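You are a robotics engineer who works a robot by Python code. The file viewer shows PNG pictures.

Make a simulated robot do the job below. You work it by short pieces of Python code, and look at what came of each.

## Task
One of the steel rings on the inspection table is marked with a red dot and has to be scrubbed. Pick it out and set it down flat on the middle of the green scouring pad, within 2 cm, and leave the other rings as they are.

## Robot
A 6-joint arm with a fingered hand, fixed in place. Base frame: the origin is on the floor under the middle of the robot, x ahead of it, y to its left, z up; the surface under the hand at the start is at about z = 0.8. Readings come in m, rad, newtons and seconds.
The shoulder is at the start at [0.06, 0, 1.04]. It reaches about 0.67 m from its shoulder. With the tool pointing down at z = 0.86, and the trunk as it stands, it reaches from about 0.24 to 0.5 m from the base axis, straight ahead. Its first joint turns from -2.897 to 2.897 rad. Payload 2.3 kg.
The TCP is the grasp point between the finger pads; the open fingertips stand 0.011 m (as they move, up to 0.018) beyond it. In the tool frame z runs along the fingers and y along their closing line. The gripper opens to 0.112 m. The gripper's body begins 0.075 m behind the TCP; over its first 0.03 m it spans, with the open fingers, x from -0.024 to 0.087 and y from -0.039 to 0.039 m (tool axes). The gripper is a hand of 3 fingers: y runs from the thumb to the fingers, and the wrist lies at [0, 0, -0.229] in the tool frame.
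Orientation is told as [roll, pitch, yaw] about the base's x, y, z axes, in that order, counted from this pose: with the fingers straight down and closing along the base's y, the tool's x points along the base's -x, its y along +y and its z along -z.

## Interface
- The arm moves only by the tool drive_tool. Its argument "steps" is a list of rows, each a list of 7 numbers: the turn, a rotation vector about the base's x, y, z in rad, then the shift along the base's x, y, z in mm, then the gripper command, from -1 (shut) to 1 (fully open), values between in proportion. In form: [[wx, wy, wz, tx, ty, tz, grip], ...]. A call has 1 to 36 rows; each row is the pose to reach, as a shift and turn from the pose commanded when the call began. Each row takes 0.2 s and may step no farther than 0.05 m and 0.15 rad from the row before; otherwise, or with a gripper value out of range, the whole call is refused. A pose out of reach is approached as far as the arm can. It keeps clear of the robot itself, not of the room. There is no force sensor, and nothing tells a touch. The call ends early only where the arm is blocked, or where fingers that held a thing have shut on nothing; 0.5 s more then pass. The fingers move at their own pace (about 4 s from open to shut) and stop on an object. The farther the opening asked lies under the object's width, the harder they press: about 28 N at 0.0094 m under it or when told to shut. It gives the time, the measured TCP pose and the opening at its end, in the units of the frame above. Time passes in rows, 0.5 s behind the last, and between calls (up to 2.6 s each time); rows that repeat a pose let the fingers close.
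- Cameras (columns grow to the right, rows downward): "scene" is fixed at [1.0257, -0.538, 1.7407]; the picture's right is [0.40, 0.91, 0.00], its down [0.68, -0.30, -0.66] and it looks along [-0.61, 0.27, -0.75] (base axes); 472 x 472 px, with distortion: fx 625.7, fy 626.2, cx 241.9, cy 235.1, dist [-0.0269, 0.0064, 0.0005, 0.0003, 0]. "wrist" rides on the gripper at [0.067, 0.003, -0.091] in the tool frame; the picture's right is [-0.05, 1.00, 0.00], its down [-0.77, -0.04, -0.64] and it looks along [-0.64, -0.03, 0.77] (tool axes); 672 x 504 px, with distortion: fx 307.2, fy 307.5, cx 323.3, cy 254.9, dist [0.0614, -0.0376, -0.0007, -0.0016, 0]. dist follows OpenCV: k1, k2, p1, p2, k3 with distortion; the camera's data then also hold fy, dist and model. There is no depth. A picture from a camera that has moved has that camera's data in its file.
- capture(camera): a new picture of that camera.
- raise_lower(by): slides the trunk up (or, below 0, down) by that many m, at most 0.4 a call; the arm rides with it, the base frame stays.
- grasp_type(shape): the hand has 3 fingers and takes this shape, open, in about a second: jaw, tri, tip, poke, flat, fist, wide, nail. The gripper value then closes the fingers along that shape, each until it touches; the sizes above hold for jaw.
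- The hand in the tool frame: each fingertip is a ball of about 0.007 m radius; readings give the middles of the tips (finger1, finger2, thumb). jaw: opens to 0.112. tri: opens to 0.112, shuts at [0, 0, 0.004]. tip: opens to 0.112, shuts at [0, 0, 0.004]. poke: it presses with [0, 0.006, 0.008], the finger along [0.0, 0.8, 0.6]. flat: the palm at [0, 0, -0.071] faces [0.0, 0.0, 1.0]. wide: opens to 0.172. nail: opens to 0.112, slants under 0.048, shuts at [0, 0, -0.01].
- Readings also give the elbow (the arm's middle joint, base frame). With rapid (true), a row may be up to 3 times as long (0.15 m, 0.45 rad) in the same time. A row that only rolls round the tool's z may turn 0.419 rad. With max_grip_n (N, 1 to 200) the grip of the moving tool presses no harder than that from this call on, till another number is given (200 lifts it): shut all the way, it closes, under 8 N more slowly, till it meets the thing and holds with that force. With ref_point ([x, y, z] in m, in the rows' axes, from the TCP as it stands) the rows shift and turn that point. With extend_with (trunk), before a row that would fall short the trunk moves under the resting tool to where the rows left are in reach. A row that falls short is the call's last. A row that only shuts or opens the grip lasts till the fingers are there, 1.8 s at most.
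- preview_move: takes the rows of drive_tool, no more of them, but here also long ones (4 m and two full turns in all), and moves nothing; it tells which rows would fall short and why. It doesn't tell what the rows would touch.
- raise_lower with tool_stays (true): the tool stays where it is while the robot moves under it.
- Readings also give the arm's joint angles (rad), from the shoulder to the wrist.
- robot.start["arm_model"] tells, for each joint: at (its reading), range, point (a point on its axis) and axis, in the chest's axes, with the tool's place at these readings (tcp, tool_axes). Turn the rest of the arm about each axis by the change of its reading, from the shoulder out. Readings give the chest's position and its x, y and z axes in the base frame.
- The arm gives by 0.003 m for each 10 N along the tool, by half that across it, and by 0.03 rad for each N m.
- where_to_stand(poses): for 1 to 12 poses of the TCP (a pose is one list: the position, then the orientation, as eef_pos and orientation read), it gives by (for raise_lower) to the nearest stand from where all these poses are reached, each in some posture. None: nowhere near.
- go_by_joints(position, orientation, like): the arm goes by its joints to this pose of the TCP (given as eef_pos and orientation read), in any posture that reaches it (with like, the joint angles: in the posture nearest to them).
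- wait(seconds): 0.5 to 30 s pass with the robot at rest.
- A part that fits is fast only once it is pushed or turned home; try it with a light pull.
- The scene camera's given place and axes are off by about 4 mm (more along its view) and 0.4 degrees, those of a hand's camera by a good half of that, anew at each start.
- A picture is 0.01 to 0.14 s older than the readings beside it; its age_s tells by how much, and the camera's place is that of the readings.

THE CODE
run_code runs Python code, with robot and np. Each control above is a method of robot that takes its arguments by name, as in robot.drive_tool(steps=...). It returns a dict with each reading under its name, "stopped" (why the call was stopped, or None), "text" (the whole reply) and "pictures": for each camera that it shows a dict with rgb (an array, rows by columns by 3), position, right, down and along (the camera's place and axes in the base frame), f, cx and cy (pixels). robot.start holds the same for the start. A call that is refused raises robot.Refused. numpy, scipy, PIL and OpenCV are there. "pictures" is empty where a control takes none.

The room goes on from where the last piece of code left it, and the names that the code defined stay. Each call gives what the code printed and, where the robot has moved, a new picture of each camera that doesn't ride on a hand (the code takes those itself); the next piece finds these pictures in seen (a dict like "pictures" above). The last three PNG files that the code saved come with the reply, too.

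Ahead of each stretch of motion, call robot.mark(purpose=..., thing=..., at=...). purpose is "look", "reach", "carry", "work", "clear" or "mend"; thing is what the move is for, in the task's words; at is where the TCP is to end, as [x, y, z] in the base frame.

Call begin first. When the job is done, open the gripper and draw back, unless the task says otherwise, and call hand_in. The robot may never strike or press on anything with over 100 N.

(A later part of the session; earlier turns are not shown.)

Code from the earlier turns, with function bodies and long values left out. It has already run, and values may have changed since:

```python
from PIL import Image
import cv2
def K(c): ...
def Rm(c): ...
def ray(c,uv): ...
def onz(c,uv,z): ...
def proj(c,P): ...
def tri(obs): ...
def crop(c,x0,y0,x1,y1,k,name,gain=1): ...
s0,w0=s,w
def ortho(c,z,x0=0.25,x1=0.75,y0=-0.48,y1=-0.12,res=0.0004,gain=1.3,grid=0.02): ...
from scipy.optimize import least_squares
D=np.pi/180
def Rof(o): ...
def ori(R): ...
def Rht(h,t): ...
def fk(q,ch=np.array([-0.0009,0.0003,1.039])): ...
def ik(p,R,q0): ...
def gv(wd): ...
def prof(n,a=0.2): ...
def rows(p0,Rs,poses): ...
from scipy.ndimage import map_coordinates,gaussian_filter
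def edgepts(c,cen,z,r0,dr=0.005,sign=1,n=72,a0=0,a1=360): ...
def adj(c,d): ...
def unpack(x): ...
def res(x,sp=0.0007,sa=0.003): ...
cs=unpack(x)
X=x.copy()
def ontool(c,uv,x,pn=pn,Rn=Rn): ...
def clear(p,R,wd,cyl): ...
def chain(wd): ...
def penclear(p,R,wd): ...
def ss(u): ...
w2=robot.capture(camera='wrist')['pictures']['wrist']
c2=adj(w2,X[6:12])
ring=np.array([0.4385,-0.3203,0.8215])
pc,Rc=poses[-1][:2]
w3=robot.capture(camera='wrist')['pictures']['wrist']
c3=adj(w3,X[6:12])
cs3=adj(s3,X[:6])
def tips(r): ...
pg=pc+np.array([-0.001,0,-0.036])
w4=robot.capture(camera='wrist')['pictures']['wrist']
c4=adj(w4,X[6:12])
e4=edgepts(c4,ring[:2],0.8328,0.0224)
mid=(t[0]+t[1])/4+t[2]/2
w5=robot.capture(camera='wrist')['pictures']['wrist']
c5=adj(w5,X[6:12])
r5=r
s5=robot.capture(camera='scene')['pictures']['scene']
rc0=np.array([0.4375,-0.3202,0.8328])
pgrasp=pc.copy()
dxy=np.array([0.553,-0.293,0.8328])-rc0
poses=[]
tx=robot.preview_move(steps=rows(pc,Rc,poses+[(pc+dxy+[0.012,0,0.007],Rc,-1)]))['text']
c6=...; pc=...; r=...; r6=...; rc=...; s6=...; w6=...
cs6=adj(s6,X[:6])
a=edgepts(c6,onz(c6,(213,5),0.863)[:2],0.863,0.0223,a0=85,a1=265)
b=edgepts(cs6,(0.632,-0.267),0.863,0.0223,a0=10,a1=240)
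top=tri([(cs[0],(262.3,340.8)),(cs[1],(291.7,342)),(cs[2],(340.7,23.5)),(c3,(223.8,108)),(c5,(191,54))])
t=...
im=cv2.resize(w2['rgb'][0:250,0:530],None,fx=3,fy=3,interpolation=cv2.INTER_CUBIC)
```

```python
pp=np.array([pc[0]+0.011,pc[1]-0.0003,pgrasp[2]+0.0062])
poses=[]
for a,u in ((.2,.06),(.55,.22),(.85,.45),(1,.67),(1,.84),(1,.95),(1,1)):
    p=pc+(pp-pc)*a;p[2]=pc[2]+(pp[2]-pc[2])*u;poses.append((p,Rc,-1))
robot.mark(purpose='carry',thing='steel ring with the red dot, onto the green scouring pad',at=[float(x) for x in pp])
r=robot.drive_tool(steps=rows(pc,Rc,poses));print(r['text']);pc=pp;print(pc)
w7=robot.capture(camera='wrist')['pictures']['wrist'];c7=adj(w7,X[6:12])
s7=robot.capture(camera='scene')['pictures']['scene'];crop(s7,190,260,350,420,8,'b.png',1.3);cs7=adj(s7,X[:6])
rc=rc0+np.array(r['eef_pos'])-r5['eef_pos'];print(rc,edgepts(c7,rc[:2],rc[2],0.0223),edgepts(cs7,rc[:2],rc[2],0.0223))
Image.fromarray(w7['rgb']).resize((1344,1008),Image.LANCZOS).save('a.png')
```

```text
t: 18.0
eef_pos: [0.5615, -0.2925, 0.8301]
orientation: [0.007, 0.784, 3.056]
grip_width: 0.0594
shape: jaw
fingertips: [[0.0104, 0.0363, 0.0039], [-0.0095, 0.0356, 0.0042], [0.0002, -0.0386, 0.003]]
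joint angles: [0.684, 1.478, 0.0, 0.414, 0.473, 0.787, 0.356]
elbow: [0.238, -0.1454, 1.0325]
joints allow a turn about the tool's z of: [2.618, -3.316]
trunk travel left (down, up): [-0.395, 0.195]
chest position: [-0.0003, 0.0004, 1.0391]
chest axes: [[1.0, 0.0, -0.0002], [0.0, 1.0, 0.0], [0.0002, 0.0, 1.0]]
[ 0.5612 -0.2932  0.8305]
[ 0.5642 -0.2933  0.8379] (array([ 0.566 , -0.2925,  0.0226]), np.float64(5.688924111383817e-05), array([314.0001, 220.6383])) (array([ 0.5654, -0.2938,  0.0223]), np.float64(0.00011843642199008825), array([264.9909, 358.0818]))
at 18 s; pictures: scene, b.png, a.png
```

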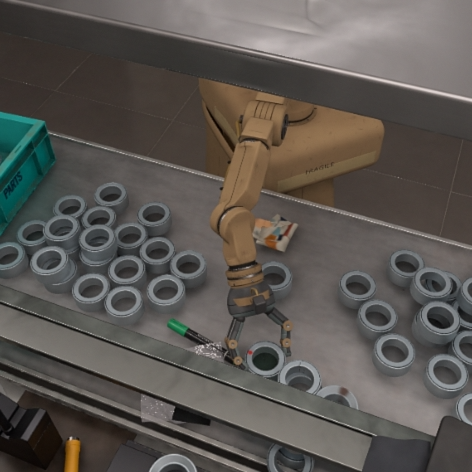

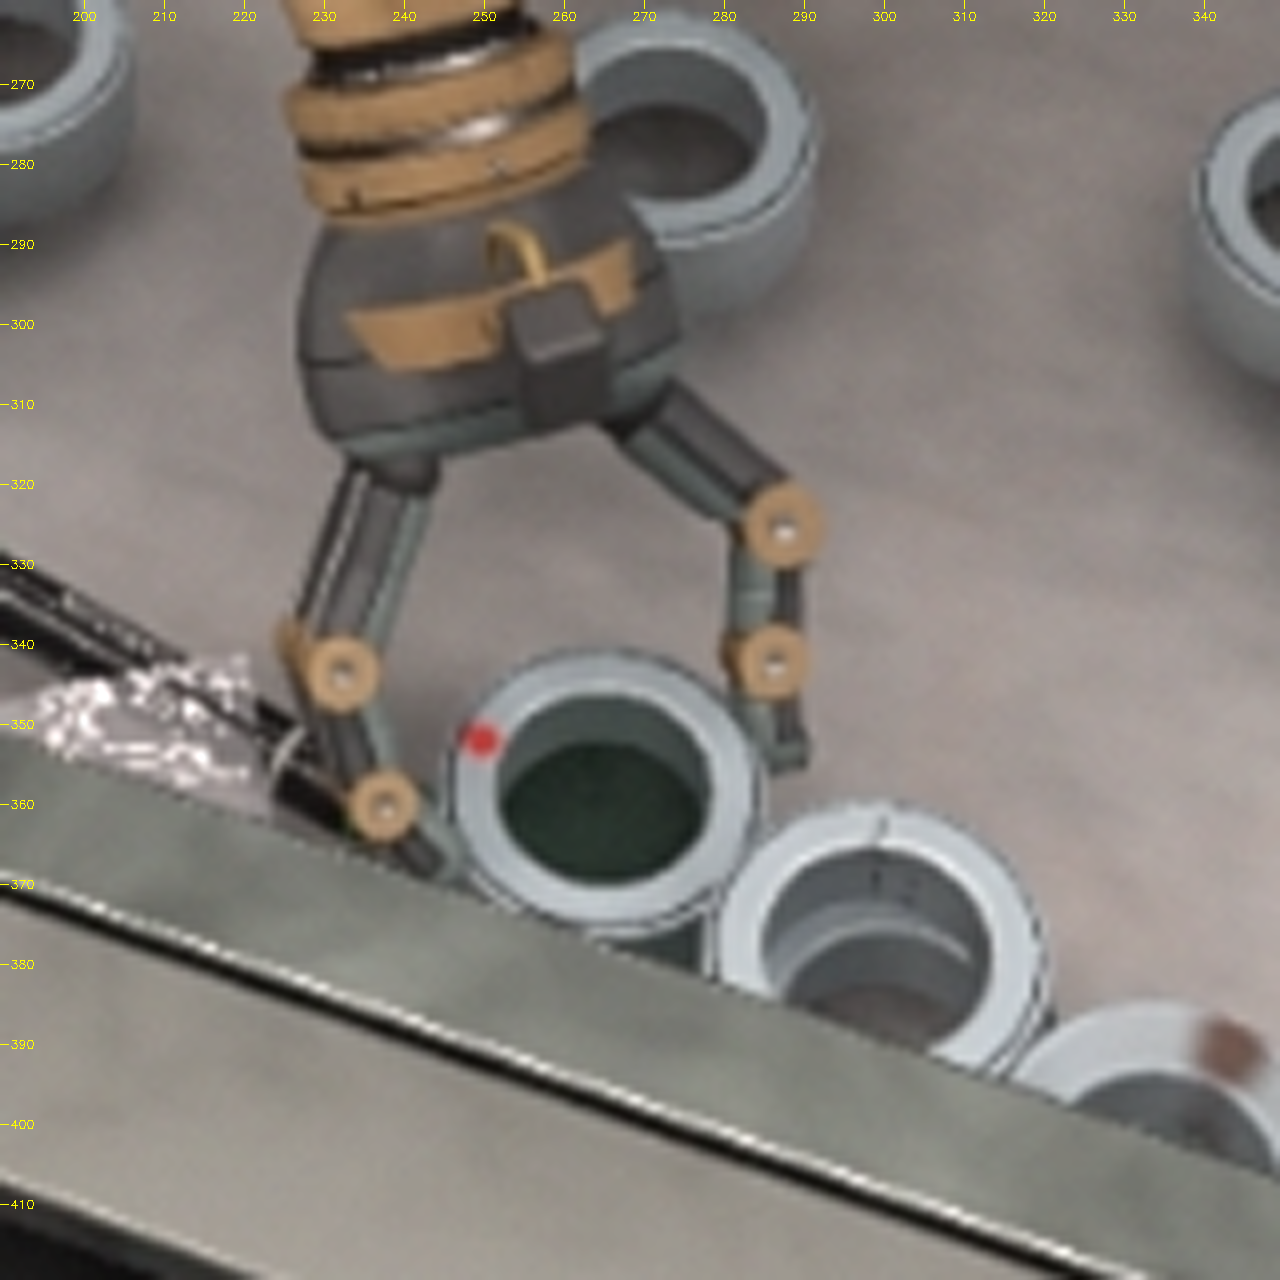

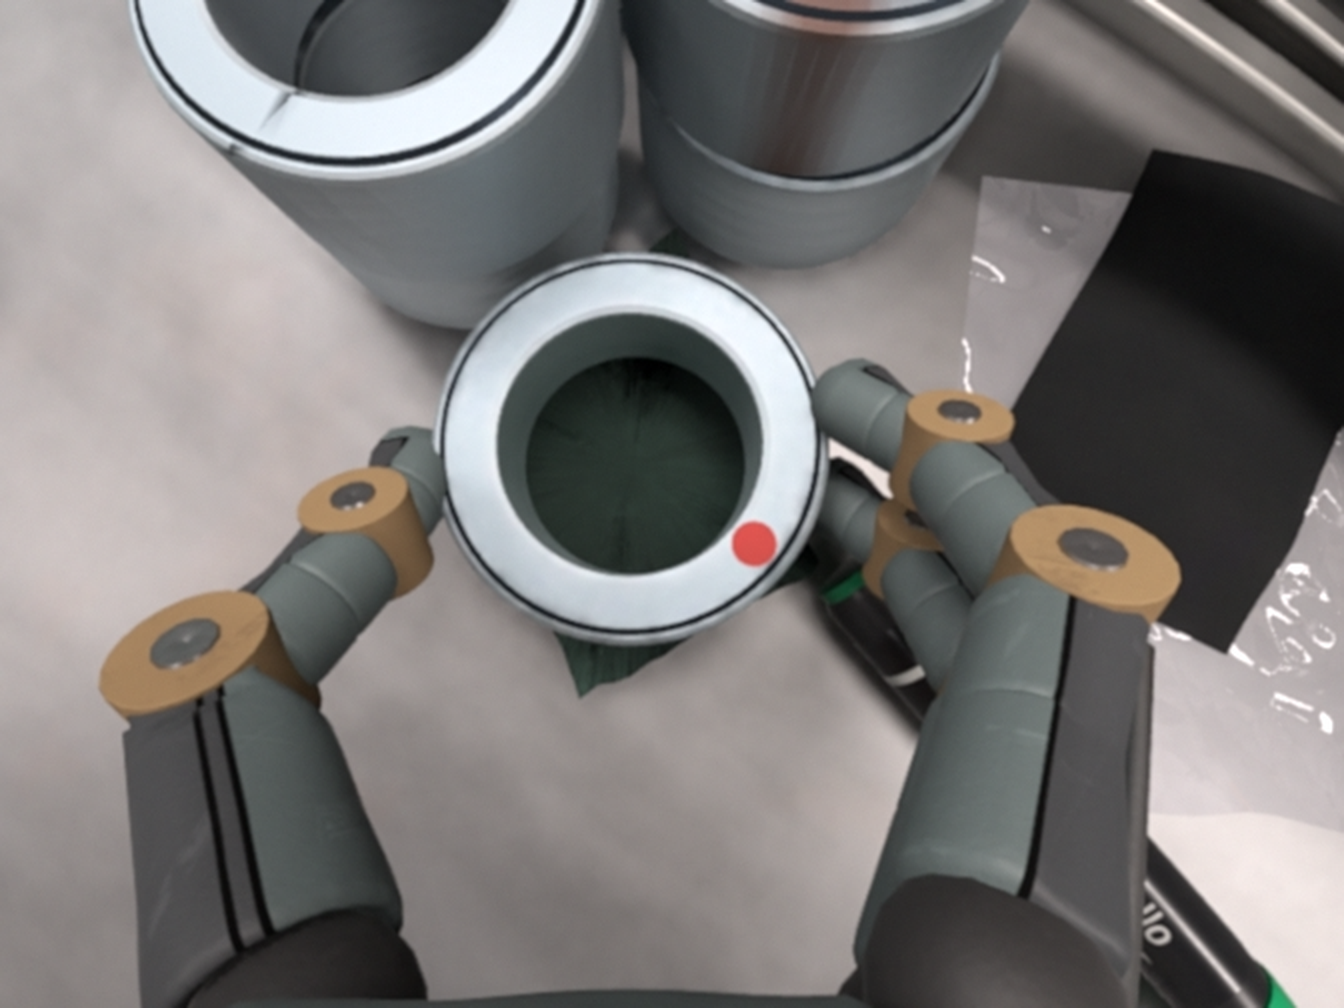

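```python
a=crop(w5,170,10,260,80,10,'a.png',1.6);b=crop(w7,265,300,355,370,10,'a.png',1.6);c_=crop(w3,200,60,290,130,10,'a.png',1.6);d_=crop(w7,300,100,390,170,10,'a.png',2)
Image.fromarray(np.vstack([np.hstack([a,b]),np.hstack([c_,d_])])).save('a.png')
print(tri([(cs[2],(340.7,23.5)),(c3,(223.8,108)),(c5,(191,54)),(c7,(290.5,348))]))
print(tri([(c5,(191,54)),(c7,(290.5,348))]),tri([(c5,(199,67.5)),(c7,(290.5,348))]))
print(tri([(cs7,(264.99,358.08)),(c7,(314,220.64))]),tri([(cs3,(220.45,306.76)),(c4,(313.84,221.07))]))
for c,rr in ((w4,r5),(w5,r5),(w6,r6),(w7,r)):
    cc=dict(c5);cc['rgb']=c['rgb'];e=edgepts(cc,ring[:2],0.8328,0.0223,n=360);print(np.round(e[0]*1000,3))
```

```text
(array([ 0.5199, -0.276 ,  0.8104]), [array([-0.5,  0.5]), array([ 0. , -0.2]), array([-0.7, -0.7]), array([ 1.1, -0.2])])
(array([ 0.5199, -0.2758,  0.81  ]), [array([-0.7,  0.1]), array([ 0.7, -0.3])]) (array([ 0.5188, -0.2754,  0.8032]), [array([-2.3,  0.4]), array([ 2.2, -0.8])])
(array([ 0.5657, -0.2932,  0.8382]), [array([ 0.4, -0.1]), array([2. , 0.4])]) (array([ 0.4378, -0.3202,  0.8309]), [array([-0.,  0.]), array([-0.1, -0. ])])
[ 437.184 -320.135   22.293]
[ 437.277 -320.229   22.329]
[ 437.289 -320.231   22.097]
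[ 437.323 -320.216   22.159]
at 18 s; pictures: a.png
```

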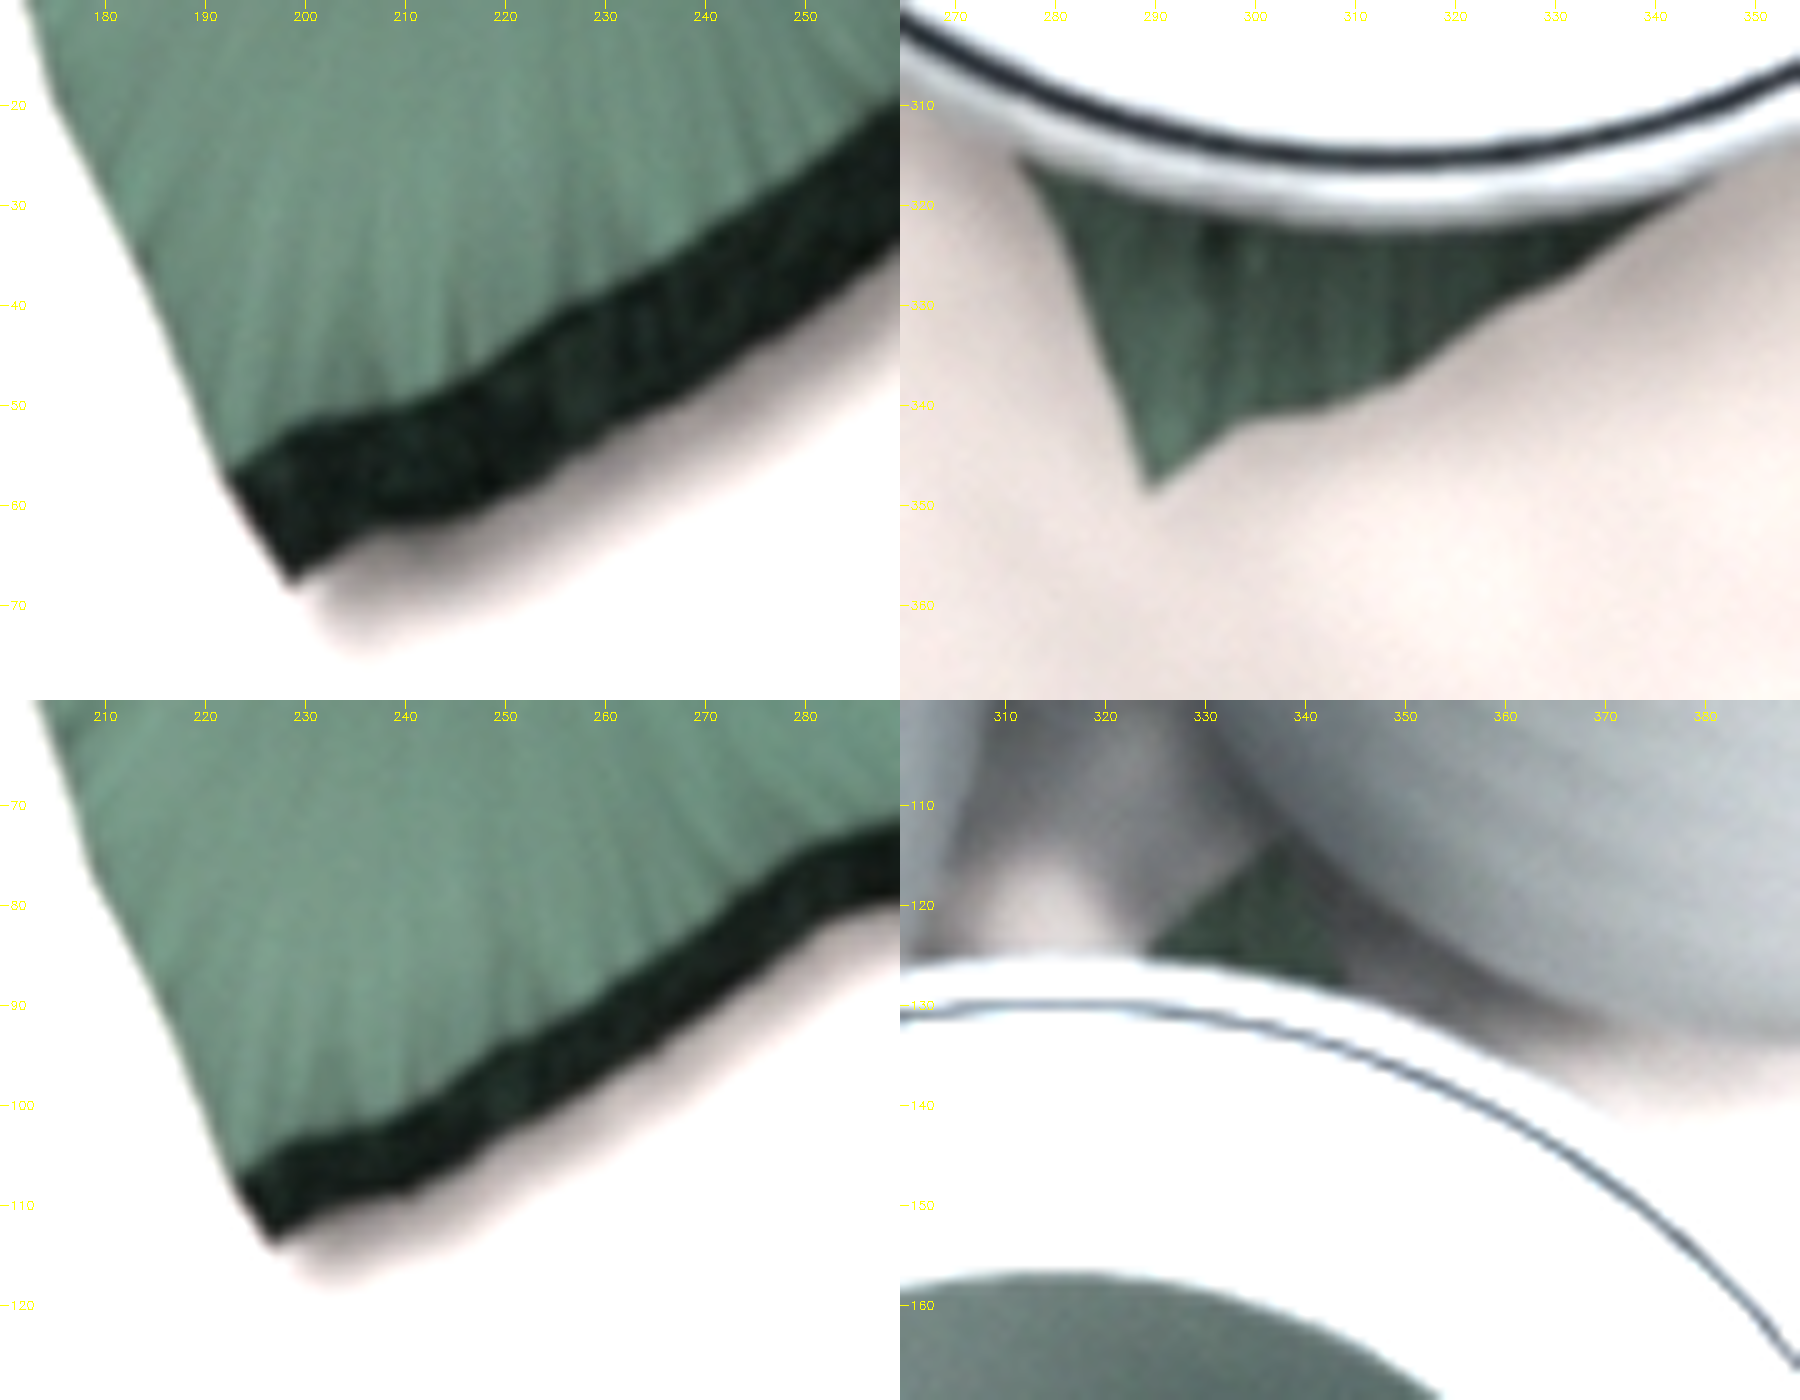

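```python
pend=pc+np.array([-0.085,0.02,0.115])
robot.mark(purpose='clear',thing='steel ring with the red dot',at=[float(x) for x in pend])
poses=[(pc,Rc,gv(0.079))]
for a,dz,g in ((0,.005,.079),(0.005,.016,.079),(.04,.032,.081),(.16,.052,.087),(.36,.072,.093),(.58,.089,.099),(.78,.102,.105),(.93,.111,.112),(1,.115,.112)):
    p=pc+(pend-pc)*a;p[2]=pc[2]+dz;poses.append((p,Rc,min(1,gv(g))))
r=robot.drive_tool(steps=rows(pc,Rc,poses));print(r['text']);pc=pend
w8=robot.capture(camera='wrist')['pictures']['wrist'];c8=adj(w8,X[6:12])
s8=robot.capture(camera='scene')['pictures']['scene'];crop(s8,190,260,350,420,8,'b.png',1.3);cs8=adj(s8,X[:6])
a=edgepts(c8,rc[:2],0.838,0.0223);b=edgepts(cs8,rc[:2],0.838,0.0223);print(a,b,tri([(c8,a[2]),(cs8,b[2])]))
Image.fromarray(w8['rgb']).resize((1344,1008),Image.LANCZOS).save('a.png')
d=np.abs(s8['rgb'].astype(int)-s0['rgb']).max(2);Image.fromarray(np.clip(d*4,0,255).astype(np.uint8)).resize((944,944)).save('c.png')
```

```text
t: 21.5
eef_pos: [0.4782, -0.2738, 0.9444]
orientation: [0.005, 0.785, 3.056]
grip_width: 0.112
shape: jaw
fingertips: [[0.0103, 0.0613, 0.0058], [-0.01, 0.0631, 0.0058], [0.0008, -0.0628, 0.0042]]
joint angles: [0.789, 0.702, 0.0, 1.44, 0.808, 0.668, -0.037]
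elbow: [0.1794, -0.1205, 1.1958]
joints allow a turn about the tool's z of: [2.967, -2.967]
trunk travel left (down, up): [-0.395, 0.195]
chest position: [-0.0014, 0.0008, 1.0394]
chest axes: [[1.0, 0.0, 0.0004], [0.0, 1.0, -0.0002], [-0.0004, 0.0002, 1.0]]
(array([ 0.5666, -0.2924,  0.0222]), np.float64(6.178397811592781e-05), array([334.46  , 134.2358])) (array([ 0.5682, -0.2933,  0.0222]), np.float64(0.00011810150470779358), array([265.9558, 359.3292])) (array([ 0.5674, -0.2927,  0.8363]), [array([0.3, 0.1]), array([ 0.1, -0. ])])
at 21 s; pictures: scene, b.png, a.png, c.png
```

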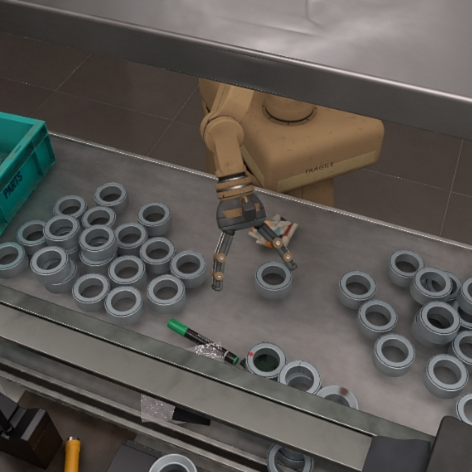

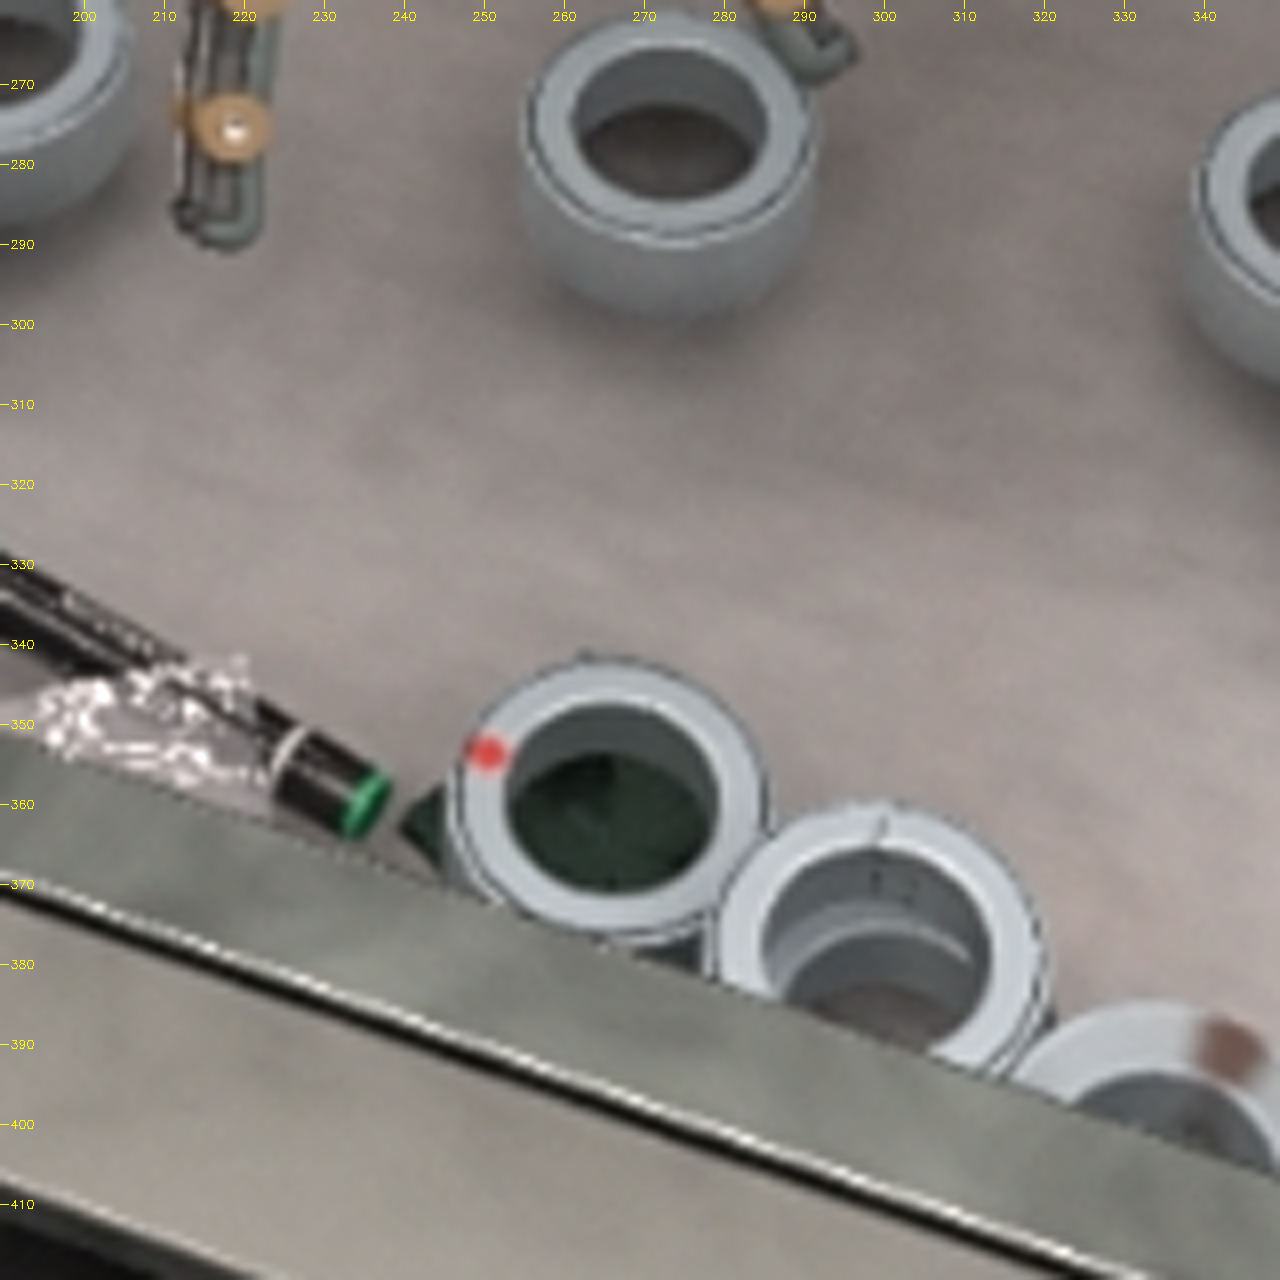

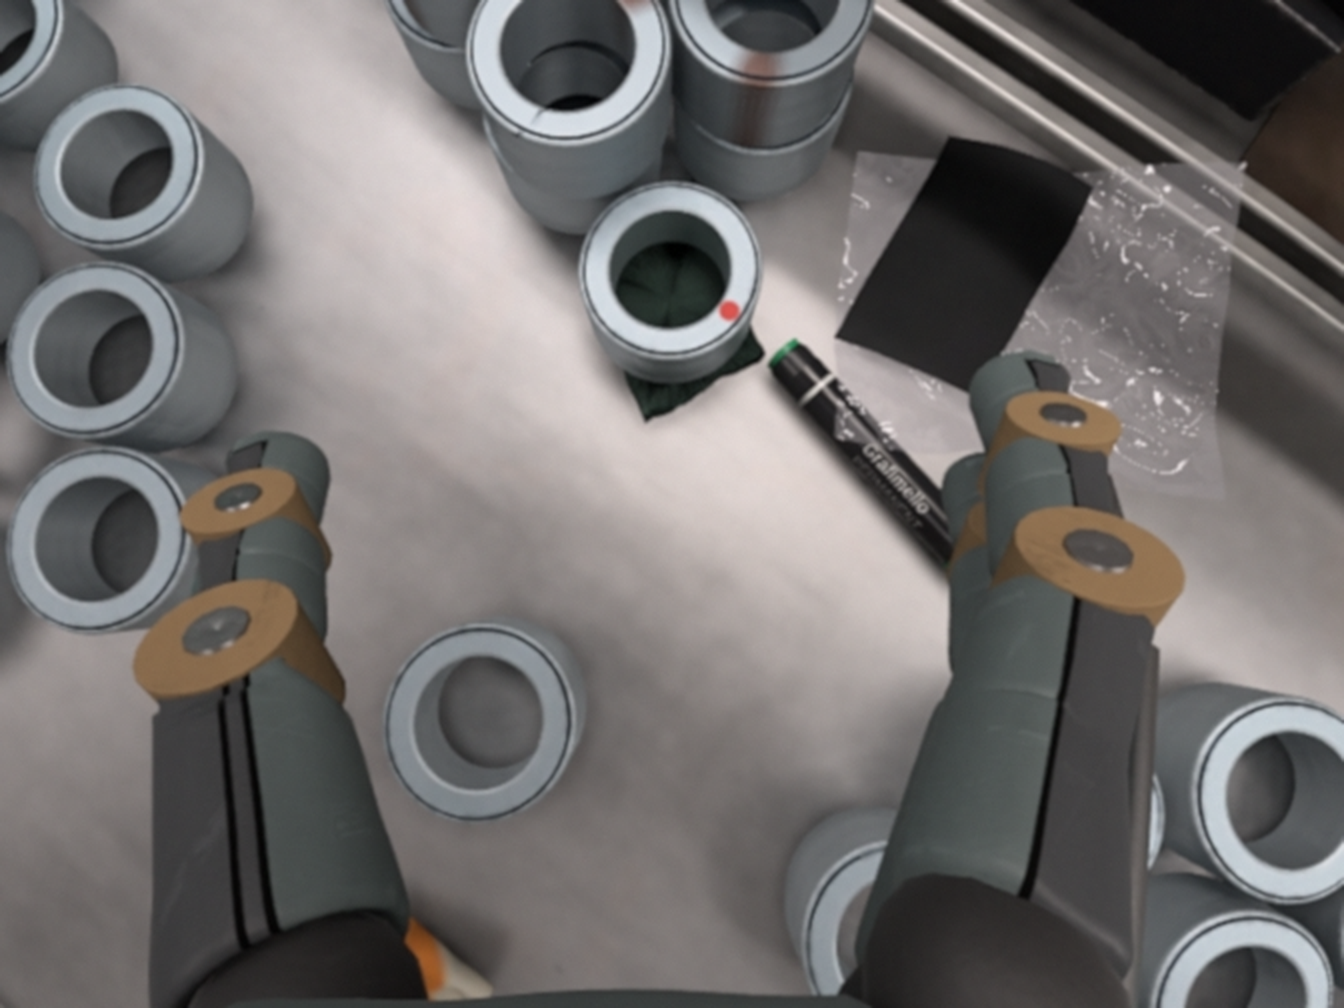

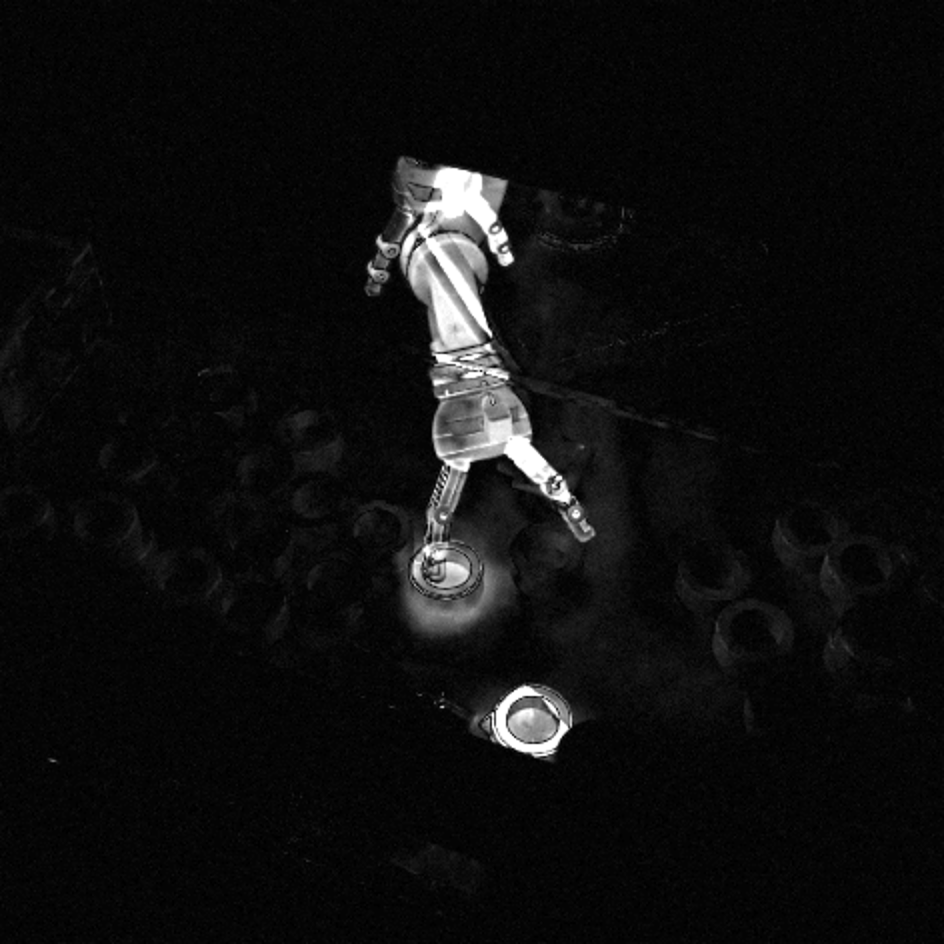

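```python
def epts(c,cen,z,r0):
    g=gaussian_filter(c['rgb'].astype(float).mean(2),0.5);out=[]
    for a in np.linspace(0,2*np.pi,120,endpoint=False):
        rr=np.linspace(r0-.003,r0+.003,201);uv=proj(c,np.c_[cen[0]+rr*np.cos(a),cen[1]+rr*np.sin(a),np.full(201,z)])
        out.append(ray(c,uv[np.argmax(np.gradient(map_coordinates(g,[uv[:,1],uv[:,0]],order=3,prefilter=False)))]))
    return np.array(out)
for nm,ce,z in (('marked',(0.5674,-0.2927),0.8363),('reference',X[34:36],0.8328)):
    E=[(c,epts(c,ce,z,0.0223)) for c in (c8,cs8)]
    def f(x):
        n=np.array([x[3],x[4],1]);o=[]
        for i,(c,d) in enumerate(E):
            P=c['position']+d*(((x[:3]-c['position'])@n)/(d@n))[:,None];o+=list(np.linalg.norm(P-x[:3],axis=1)-x[5+i])
        return np.array(o)*1000
    x=least_squares(f,[*ce,z,0,0,.0223,.0223],loss='cauchy',f_scale=0.2).x;print(nm,x,'tilt deg',np.hypot(x[3],x[4])/D)
crop(w8,270,60,410,220,8,'a.png',1.3)
```

```text
marked [ 0.5674 -0.2927  0.8363  0.0177  0.0012  0.0225  0.0221] tilt deg 1.0186014952841227
reference [ 0.4144 -0.2062  0.8345 -0.0056  0.0038  0.0225  0.0223] tilt deg 0.39134071659769504
at 21 s; pictures: a.png
```

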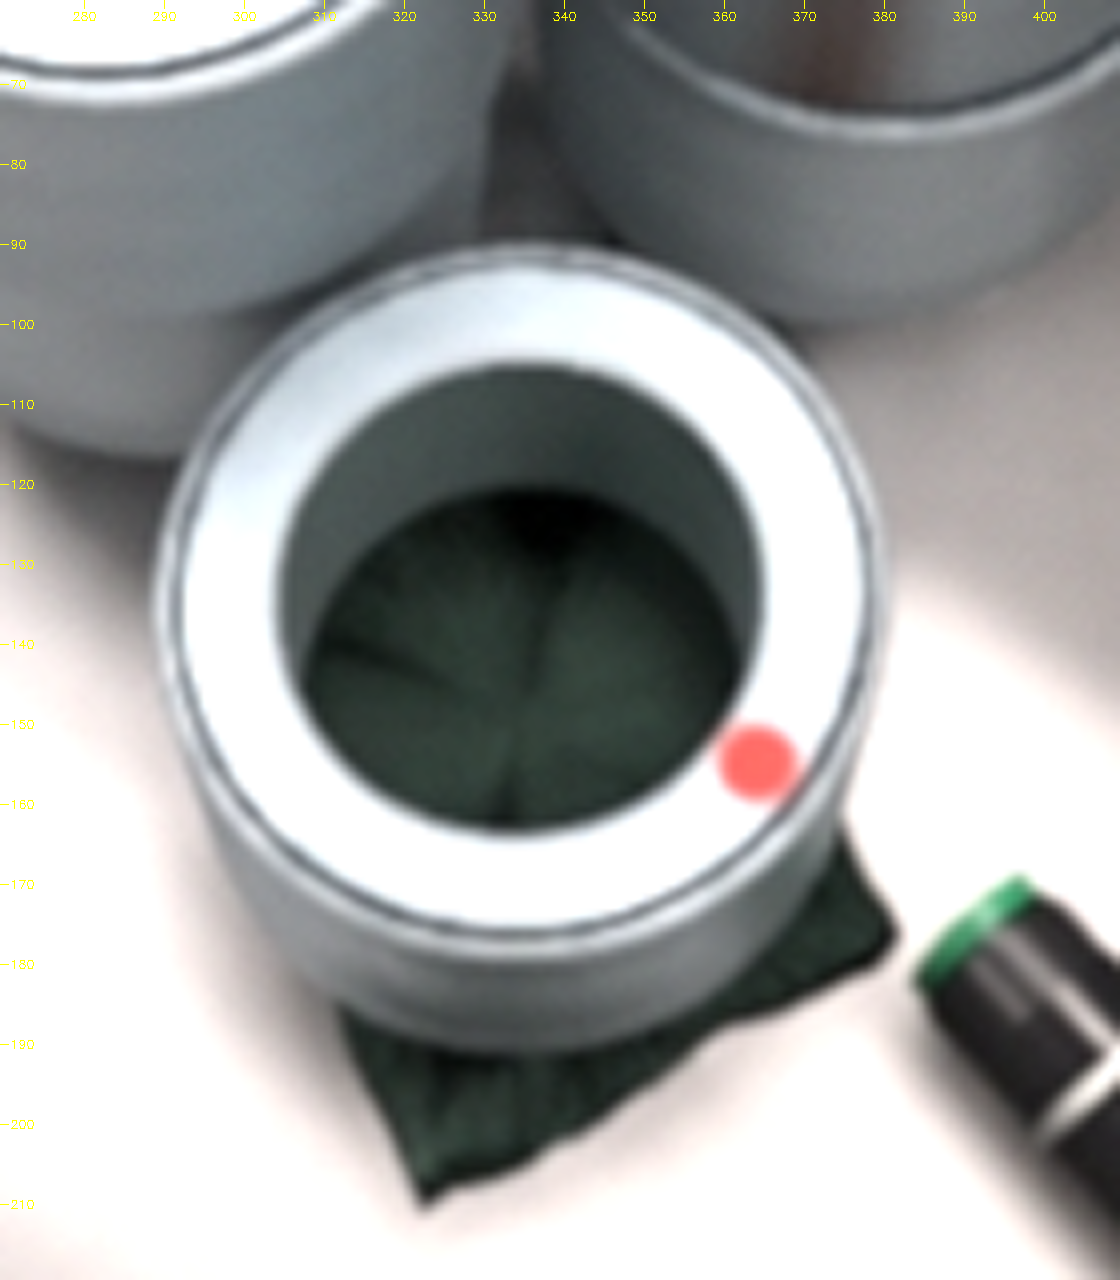

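Request:
hand_in()

```text
Handed in.
```

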